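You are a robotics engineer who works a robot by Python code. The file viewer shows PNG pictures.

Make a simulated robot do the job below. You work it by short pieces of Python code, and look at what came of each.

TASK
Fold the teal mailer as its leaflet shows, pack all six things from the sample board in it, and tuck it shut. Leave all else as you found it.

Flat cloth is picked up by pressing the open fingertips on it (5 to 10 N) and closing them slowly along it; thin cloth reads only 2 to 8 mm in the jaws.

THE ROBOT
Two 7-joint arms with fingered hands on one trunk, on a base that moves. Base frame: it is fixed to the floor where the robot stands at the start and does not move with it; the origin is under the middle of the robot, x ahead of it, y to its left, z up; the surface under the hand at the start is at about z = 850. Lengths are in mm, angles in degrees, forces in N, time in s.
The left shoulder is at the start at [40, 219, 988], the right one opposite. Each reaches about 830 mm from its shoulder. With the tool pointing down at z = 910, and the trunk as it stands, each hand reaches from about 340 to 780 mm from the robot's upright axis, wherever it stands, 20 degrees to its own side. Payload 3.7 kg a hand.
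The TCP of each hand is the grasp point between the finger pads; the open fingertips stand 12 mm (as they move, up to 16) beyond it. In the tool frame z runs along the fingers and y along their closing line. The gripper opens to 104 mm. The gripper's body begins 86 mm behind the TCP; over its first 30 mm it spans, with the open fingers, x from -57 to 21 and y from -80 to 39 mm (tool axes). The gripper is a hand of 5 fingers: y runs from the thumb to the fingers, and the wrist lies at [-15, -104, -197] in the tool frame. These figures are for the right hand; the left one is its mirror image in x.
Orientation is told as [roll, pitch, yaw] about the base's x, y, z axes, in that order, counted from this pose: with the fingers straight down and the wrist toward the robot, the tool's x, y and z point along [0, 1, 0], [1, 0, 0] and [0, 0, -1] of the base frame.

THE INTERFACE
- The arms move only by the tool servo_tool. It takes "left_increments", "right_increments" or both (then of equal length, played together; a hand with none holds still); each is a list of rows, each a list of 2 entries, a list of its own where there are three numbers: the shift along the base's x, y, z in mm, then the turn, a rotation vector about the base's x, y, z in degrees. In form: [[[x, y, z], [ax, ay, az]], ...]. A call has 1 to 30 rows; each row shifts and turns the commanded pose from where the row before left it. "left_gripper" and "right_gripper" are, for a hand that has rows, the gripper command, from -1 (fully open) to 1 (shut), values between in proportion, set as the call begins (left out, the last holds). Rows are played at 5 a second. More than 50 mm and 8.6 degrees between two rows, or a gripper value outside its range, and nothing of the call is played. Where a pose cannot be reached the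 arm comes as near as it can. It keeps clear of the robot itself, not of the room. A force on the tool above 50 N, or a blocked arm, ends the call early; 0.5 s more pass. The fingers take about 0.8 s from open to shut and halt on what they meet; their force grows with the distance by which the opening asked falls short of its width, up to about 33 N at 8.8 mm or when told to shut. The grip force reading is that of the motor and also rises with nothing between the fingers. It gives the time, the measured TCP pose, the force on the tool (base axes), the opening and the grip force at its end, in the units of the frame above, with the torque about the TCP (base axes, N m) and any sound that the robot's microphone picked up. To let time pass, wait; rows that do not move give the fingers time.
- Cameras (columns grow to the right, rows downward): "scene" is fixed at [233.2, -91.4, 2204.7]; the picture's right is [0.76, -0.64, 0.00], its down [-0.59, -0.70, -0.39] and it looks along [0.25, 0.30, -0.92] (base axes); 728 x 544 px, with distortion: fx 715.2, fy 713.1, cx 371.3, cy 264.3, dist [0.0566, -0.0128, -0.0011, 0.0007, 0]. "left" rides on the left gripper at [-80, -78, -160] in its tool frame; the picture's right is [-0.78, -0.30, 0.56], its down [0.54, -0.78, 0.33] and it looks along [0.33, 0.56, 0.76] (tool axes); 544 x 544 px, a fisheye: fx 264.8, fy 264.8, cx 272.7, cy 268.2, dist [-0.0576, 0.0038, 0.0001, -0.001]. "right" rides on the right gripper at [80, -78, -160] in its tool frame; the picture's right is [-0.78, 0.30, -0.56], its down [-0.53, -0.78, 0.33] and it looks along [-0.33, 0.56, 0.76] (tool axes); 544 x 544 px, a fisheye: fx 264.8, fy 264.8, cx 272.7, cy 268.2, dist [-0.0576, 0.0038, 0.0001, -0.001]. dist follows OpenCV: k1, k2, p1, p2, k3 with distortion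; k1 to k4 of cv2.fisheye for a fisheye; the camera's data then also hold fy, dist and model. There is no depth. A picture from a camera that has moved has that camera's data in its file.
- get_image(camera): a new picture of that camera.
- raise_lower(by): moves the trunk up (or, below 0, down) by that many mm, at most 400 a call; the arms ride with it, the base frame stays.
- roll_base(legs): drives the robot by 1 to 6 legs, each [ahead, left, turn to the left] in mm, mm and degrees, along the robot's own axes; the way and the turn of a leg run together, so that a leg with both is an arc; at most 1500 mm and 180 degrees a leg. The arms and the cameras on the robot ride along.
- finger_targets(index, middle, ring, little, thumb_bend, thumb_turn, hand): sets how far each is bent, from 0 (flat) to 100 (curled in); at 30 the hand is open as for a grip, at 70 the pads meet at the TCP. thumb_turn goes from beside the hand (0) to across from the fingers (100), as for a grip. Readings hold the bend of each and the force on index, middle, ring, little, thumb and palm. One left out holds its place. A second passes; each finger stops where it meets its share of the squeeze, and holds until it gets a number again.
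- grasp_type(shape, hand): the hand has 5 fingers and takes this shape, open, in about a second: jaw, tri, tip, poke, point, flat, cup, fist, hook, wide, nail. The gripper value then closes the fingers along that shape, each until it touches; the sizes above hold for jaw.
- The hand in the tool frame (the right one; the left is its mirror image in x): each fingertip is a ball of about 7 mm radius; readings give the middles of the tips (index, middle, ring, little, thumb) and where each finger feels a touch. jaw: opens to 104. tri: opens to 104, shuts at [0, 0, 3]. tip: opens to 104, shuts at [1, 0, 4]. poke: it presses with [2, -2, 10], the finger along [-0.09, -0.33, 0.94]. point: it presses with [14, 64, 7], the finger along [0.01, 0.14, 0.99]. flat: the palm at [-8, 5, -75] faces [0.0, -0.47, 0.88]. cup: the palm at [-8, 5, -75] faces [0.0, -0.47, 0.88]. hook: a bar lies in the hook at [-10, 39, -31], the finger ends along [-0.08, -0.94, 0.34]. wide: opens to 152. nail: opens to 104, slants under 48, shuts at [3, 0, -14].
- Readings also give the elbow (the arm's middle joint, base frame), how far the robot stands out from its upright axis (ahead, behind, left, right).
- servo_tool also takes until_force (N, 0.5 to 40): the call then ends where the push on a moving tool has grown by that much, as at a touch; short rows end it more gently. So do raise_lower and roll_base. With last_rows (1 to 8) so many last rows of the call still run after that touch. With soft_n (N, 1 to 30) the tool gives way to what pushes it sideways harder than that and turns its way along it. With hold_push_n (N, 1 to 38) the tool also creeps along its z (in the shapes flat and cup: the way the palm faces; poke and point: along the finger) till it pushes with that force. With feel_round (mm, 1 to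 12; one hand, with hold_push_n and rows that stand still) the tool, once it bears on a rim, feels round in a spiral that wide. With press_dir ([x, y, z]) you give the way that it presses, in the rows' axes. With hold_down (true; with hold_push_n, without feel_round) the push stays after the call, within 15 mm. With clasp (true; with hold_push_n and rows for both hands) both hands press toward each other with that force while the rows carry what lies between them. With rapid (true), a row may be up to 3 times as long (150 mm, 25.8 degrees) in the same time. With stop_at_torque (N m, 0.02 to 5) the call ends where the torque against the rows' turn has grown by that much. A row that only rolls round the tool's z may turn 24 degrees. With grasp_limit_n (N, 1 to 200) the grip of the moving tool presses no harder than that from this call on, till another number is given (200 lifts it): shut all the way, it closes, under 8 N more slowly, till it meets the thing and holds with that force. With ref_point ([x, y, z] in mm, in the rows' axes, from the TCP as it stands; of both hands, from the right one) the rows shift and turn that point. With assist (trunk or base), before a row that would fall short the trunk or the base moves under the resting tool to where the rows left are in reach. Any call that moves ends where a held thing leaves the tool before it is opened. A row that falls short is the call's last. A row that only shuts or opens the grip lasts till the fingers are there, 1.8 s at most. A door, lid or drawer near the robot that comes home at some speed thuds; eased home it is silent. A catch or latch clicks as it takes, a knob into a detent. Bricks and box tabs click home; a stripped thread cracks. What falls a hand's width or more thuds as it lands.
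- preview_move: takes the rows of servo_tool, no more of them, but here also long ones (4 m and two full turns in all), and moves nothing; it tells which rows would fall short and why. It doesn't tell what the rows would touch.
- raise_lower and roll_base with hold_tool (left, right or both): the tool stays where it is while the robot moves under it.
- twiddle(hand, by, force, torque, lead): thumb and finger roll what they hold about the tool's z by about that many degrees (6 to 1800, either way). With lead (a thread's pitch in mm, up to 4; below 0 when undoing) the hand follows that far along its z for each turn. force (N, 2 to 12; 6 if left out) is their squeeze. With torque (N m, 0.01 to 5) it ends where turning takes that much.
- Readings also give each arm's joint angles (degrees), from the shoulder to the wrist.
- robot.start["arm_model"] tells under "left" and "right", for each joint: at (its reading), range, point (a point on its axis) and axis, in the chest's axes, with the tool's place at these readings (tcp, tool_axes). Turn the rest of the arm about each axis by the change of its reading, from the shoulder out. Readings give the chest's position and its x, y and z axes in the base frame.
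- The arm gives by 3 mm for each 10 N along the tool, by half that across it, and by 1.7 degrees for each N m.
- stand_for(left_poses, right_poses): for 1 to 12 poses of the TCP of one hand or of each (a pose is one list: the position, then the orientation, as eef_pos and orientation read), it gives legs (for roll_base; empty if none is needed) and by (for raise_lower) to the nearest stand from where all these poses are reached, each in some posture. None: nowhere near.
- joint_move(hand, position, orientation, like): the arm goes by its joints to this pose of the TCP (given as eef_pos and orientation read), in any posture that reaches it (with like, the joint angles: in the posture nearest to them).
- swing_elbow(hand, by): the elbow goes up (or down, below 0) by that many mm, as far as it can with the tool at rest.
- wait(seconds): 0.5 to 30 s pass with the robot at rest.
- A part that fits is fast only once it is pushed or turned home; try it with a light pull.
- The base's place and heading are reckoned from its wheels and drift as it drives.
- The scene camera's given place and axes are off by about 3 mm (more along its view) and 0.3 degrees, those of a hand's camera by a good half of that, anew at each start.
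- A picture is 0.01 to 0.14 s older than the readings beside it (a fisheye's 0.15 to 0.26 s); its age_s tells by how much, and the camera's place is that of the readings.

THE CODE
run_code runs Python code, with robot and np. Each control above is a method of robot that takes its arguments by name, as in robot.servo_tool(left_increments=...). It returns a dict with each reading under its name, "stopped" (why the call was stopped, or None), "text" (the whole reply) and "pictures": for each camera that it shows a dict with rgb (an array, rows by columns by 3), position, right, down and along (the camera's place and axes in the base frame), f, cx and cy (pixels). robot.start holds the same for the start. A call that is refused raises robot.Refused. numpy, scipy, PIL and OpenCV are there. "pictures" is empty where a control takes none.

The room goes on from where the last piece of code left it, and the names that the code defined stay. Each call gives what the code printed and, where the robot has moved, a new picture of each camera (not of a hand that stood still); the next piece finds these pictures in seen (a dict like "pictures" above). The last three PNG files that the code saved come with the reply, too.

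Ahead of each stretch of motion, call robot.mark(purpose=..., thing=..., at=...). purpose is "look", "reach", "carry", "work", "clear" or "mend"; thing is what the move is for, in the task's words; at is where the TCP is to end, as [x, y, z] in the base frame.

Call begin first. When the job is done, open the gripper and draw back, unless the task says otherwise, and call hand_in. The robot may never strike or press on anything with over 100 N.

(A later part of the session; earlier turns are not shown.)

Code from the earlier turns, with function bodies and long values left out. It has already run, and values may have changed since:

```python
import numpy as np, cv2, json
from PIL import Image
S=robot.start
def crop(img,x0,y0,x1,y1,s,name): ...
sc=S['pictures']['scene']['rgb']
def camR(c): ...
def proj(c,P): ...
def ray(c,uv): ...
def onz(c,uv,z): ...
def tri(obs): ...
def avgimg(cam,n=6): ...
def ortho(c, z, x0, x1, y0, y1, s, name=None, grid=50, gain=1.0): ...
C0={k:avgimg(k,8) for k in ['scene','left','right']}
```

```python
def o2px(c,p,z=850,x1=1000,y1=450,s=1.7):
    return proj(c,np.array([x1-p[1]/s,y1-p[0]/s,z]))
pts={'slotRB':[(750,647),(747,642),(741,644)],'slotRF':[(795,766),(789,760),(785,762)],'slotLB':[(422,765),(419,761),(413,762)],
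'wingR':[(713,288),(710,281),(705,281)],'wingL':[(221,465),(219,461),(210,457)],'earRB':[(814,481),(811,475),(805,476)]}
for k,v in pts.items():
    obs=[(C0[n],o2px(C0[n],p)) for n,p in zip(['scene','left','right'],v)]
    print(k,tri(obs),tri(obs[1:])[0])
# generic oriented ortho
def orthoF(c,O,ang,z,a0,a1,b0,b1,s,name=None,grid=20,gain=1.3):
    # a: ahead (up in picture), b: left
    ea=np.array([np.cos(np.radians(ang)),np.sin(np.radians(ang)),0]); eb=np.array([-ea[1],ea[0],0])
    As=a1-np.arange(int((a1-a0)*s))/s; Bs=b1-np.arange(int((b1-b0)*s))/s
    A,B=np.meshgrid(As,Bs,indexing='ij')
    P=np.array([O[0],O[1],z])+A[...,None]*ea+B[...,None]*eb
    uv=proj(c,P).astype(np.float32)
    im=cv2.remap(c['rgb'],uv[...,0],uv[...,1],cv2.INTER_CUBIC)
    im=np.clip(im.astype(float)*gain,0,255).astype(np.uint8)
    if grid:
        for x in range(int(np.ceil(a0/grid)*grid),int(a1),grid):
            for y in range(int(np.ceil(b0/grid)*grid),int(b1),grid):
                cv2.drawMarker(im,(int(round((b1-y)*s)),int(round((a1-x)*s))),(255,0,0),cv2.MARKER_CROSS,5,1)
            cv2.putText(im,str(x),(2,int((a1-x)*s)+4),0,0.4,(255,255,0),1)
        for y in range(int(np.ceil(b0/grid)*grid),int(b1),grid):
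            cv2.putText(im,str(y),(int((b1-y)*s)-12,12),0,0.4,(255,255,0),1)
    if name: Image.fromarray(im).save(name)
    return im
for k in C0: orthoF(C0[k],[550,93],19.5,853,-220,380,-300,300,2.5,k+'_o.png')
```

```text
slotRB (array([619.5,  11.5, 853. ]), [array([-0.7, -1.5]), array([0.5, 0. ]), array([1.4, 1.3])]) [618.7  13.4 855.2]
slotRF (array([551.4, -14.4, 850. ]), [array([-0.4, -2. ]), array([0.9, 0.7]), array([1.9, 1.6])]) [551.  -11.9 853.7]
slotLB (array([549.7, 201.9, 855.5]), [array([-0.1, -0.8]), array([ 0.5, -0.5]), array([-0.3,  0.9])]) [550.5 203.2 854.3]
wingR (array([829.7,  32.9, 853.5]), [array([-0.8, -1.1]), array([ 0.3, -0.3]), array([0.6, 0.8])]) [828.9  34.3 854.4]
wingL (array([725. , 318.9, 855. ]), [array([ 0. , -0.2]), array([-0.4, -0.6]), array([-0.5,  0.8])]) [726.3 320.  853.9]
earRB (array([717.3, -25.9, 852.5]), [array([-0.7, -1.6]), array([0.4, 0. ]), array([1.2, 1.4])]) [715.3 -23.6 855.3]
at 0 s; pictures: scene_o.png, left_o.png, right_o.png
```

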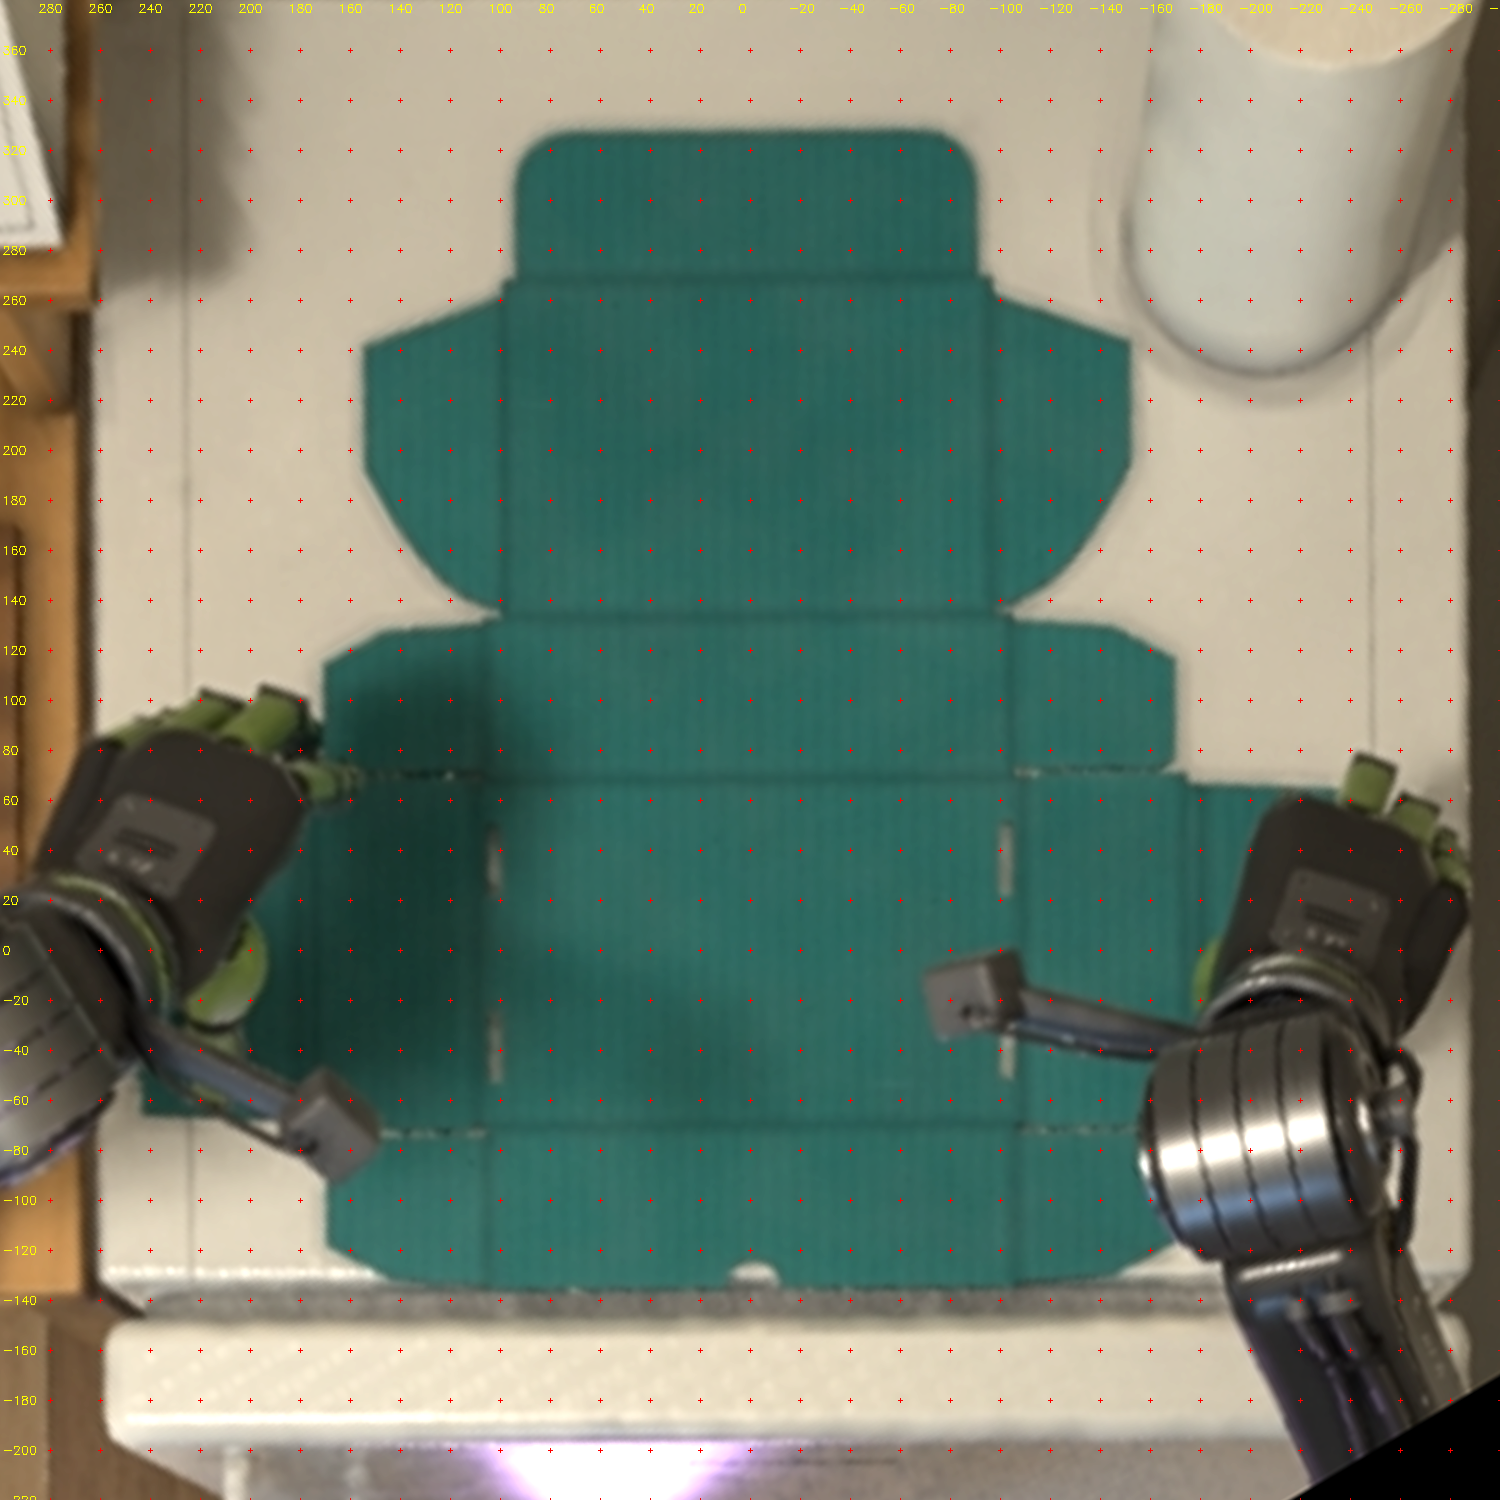

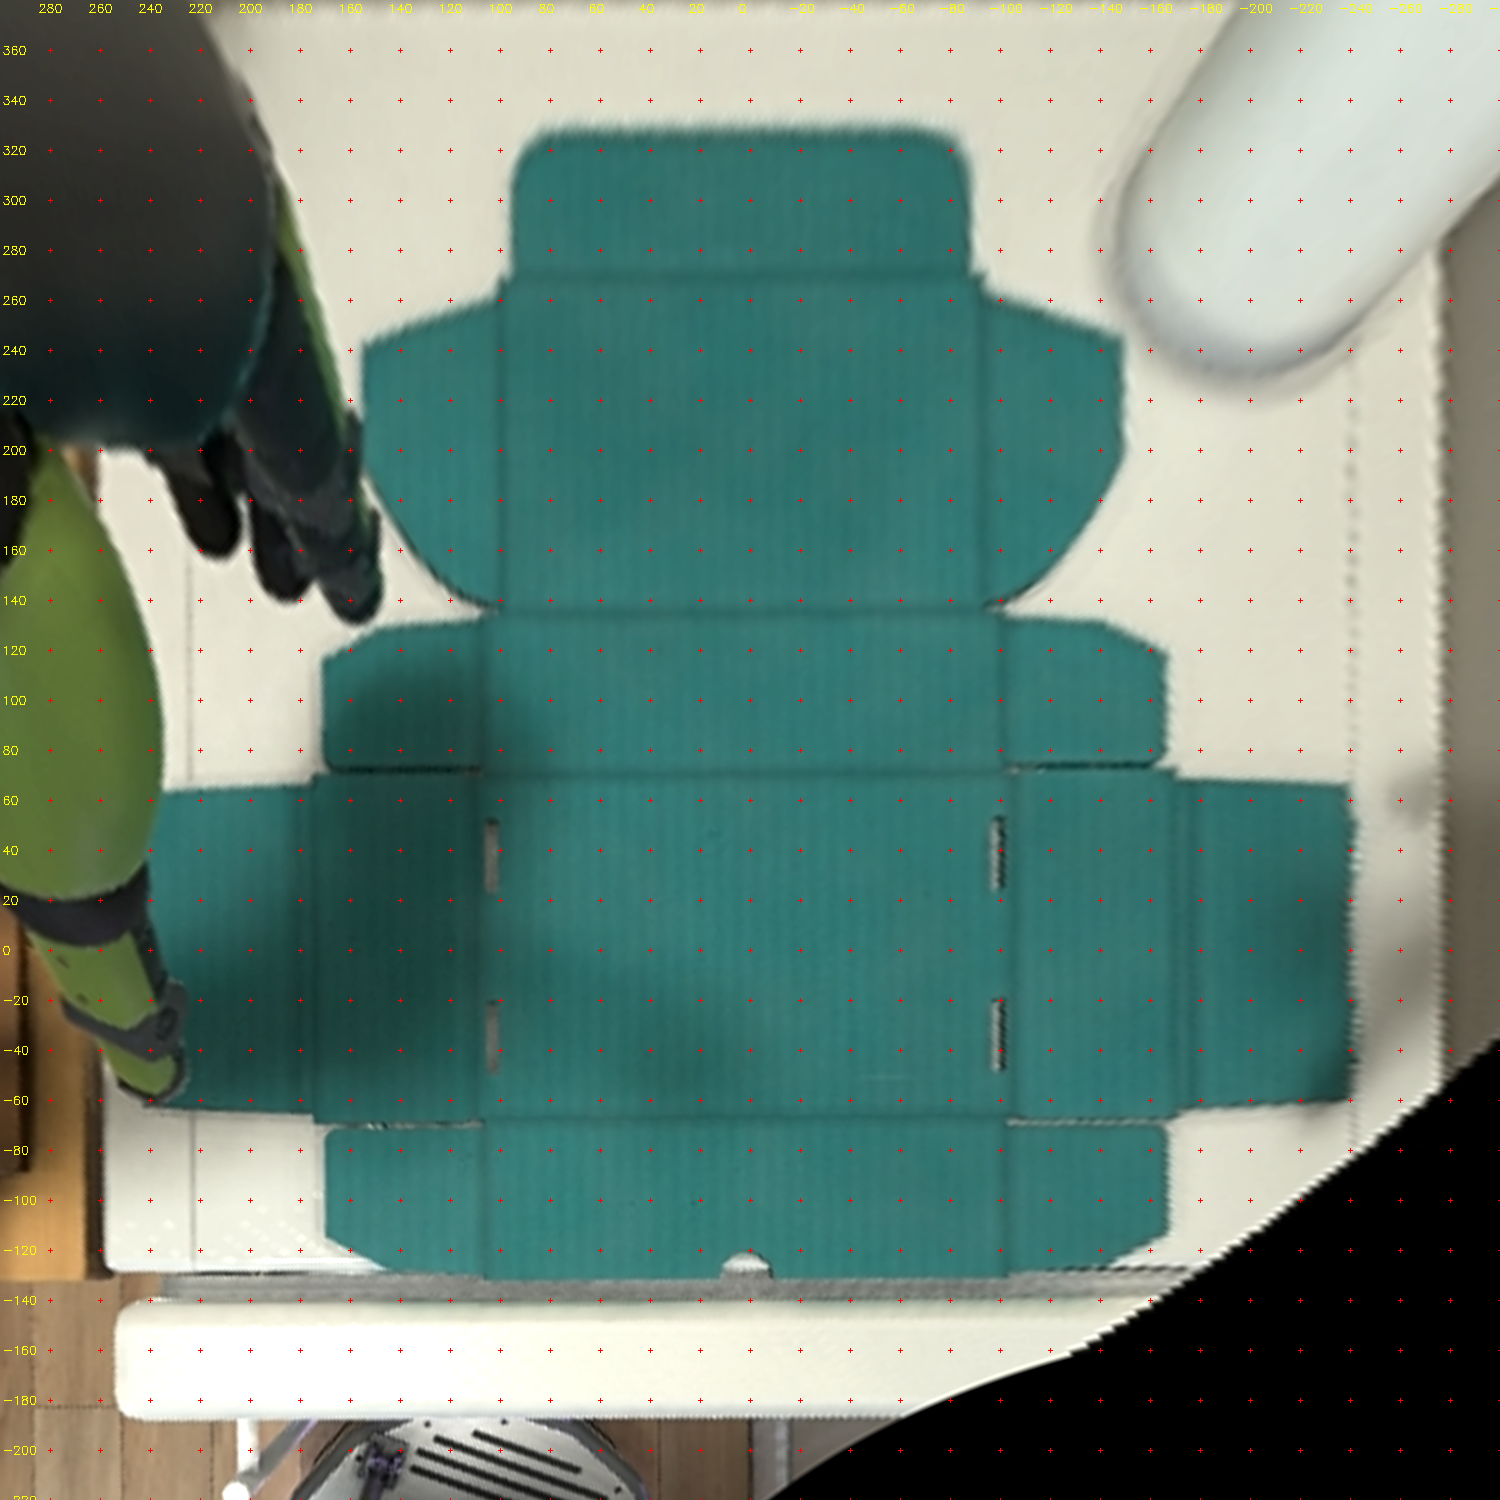

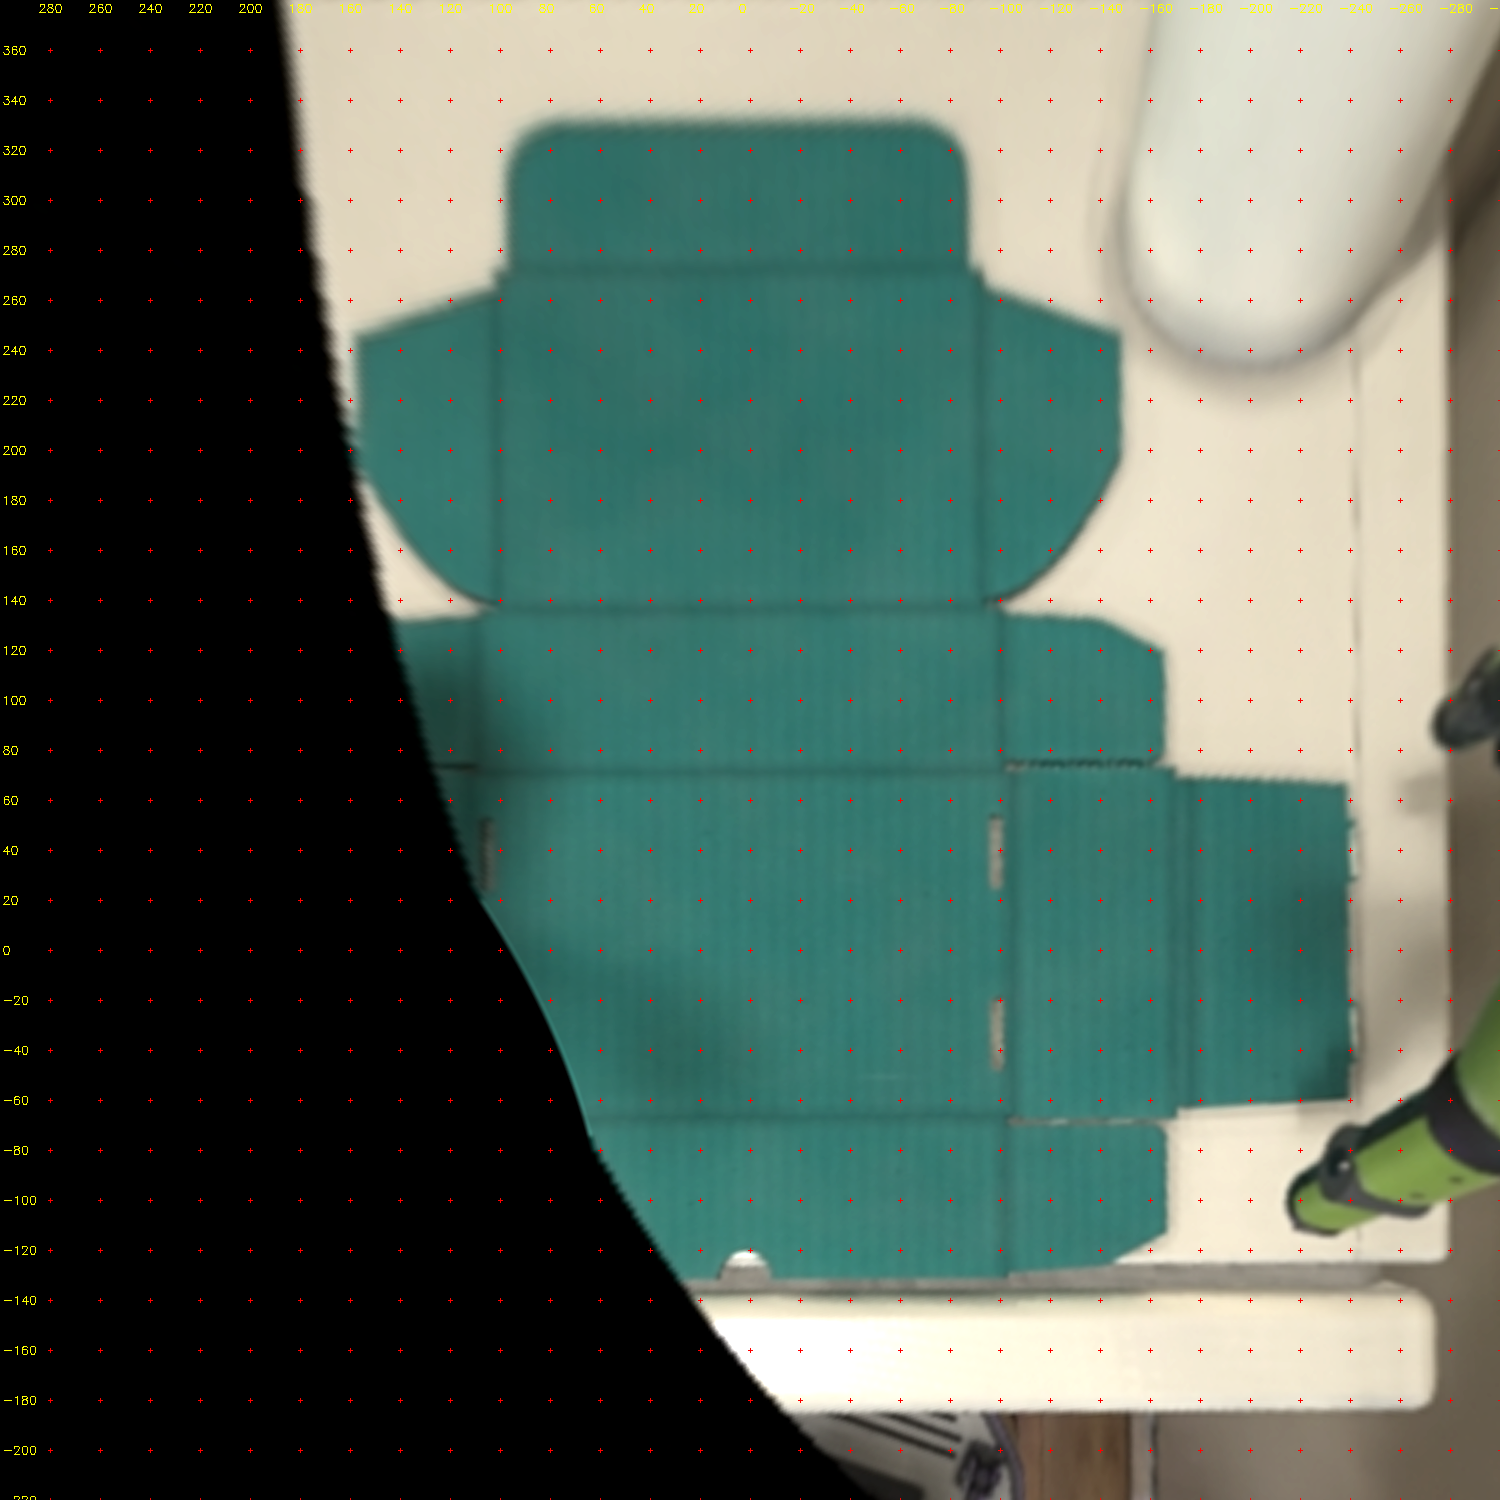

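```python
def undist(c,uv,fov=50,size=1000,roll=0,name=None,gain=1.0):
    v=ray(c,uv); up=np.array([0,0,1.])
    r=np.cross(v,up); r/=np.linalg.norm(r); d=np.cross(v,r)
    cr,sr=np.cos(np.radians(roll)),np.sin(np.radians(roll)); r,d=cr*r+sr*d,-sr*r+cr*d
    t=np.tan(np.radians(fov/2)); g=np.linspace(-t,t,size); X,Y=np.meshgrid(g,g)
    P=c['position']+1000*(v+X[...,None]*r+Y[...,None]*d)
    m=proj(c,P).astype(np.float32); im=cv2.remap(c['rgb'],m[...,0],m[...,1],cv2.INTER_CUBIC)
    im=np.clip(im*gain,0,255).astype(np.uint8)
    if name: Image.fromarray(im).save(name)
    return im
undist(C0['left'],(55,240),50,1200,name='a.png')
sc=avgimg('scene',20)
H=cv2.getPerspectiveTransform(np.float32([[203.5,109],[385.5,200.5],[433,54.5],[218,-35]]),np.float32([[30,1000],[1400,1000],[1400,0],[30,0]]))
Image.fromarray(cv2.warpPerspective(sc['rgb'],H,(1430,1030),flags=cv2.INTER_LANCZOS4)).save('b.png')
crop(C0['left']['rgb'],140,340,320,500,7,'c.png')
```

```text
at 0 s; pictures: a.png, b.png, c.png
```

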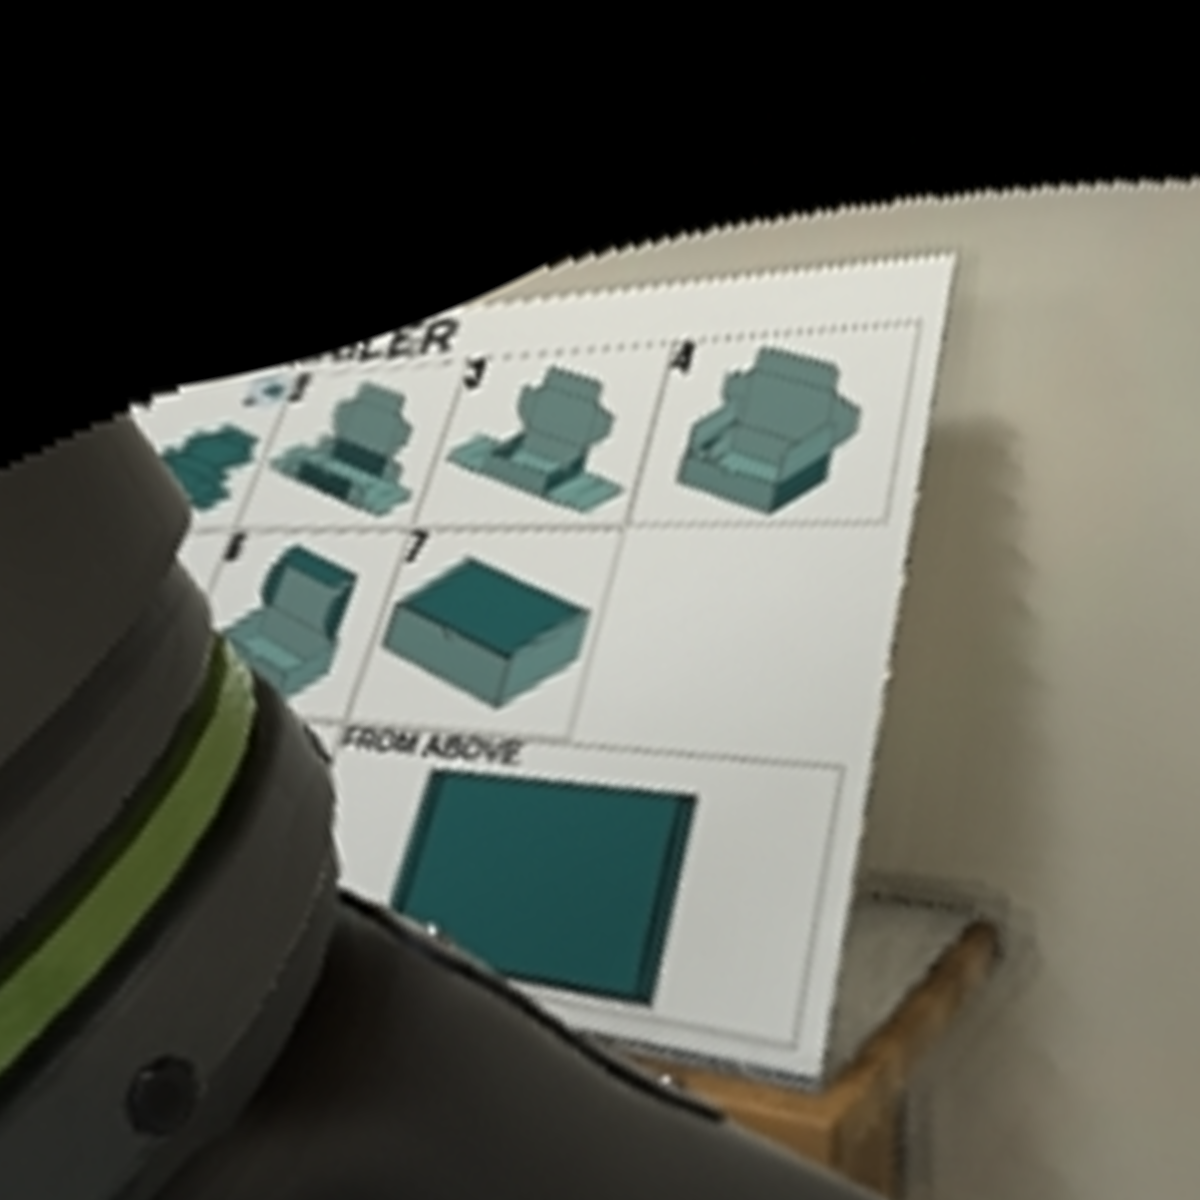

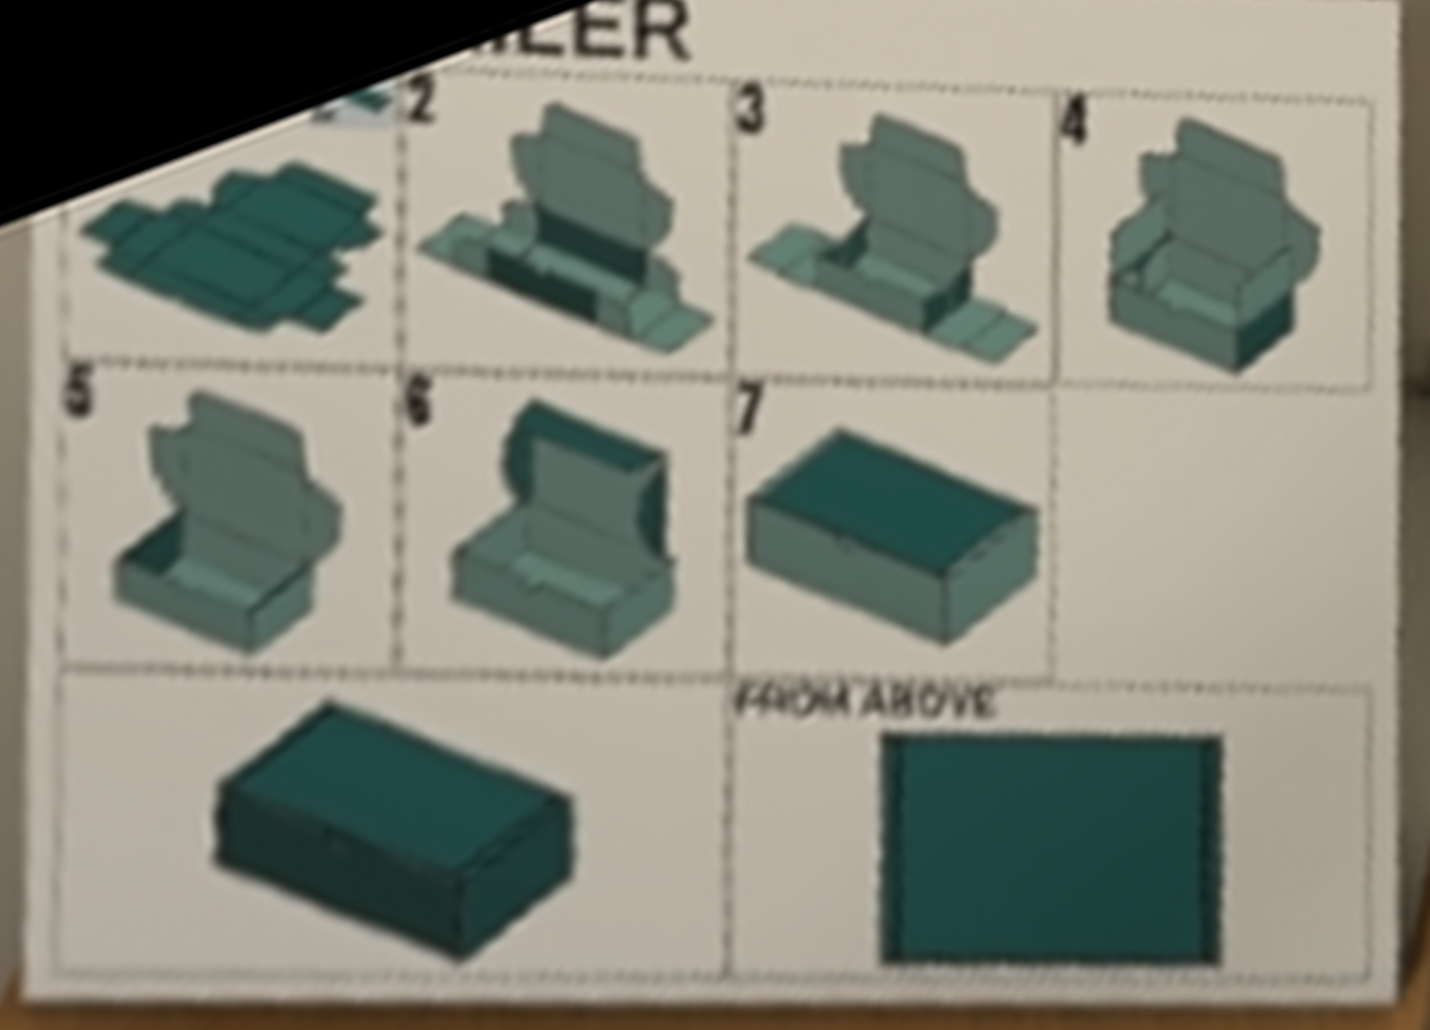

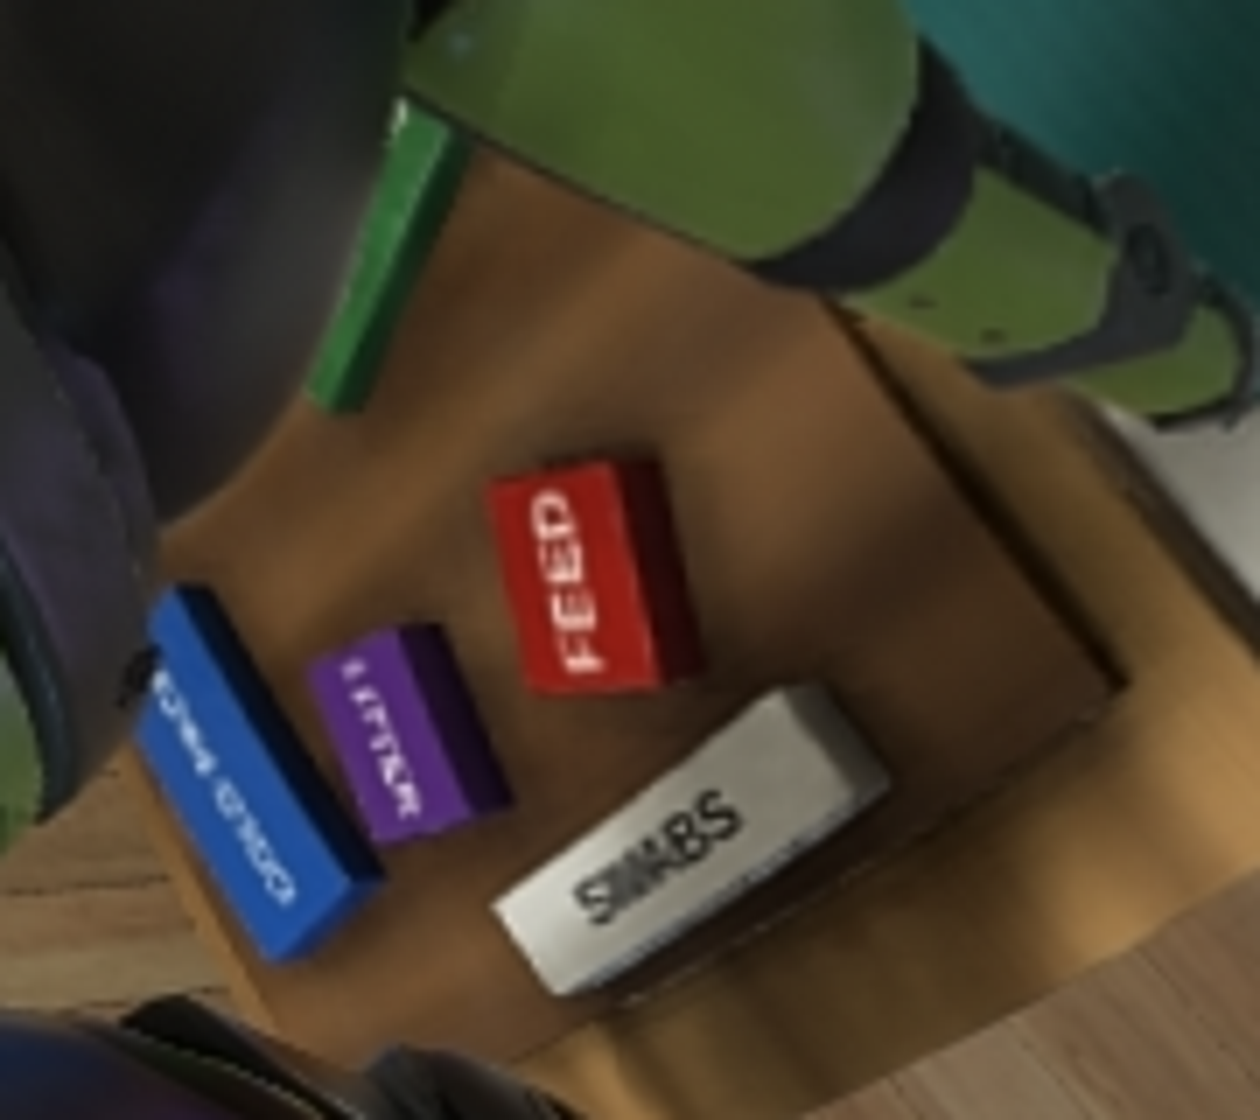

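```python
ANG=19.5; O=np.array([551.,95.,0])
def EA(): return np.array([np.cos(np.radians(ANG)),np.sin(np.radians(ANG)),0])
def EB(): return np.array([-np.sin(np.radians(ANG)),np.cos(np.radians(ANG)),0])
def B2W(p): return O+p[0]*EA()+p[1]*EB()+np.array([0,0,p[2]])
def W2B(P): d=np.asarray(P)-O; return np.stack([d@EA(),d@EB(),d[...,2]],-1)
R_,L_,Sc=C0['right'],C0['left'],C0['scene']
for uv in [(178,462),(181,500),(185,525)]: print('wall foot',W2B(onz(R_,uv,0)))
print('back wall foot',W2B(onz(Sc,(150,165),0)),W2B(onz(Sc,(185,185),0)))
crop(R_['rgb'],150,230,330,480,6,'a.png')
crop(L_['rgb'],300,330,460,490,8,'b.png')
crop(Sc['rgb'],250,340,400,480,8,'c.png')
```

```text
wall foot [-518.3 -367.4    0. ]
wall foot [-745.1 -367.9    0. ]
wall foot [-926.1 -371.7    0. ]
back wall foot [ 386.5 1278.4    0. ] [ 383.5 1124.7    0. ]
at 0 s; pictures: a.png, b.png, c.png
```

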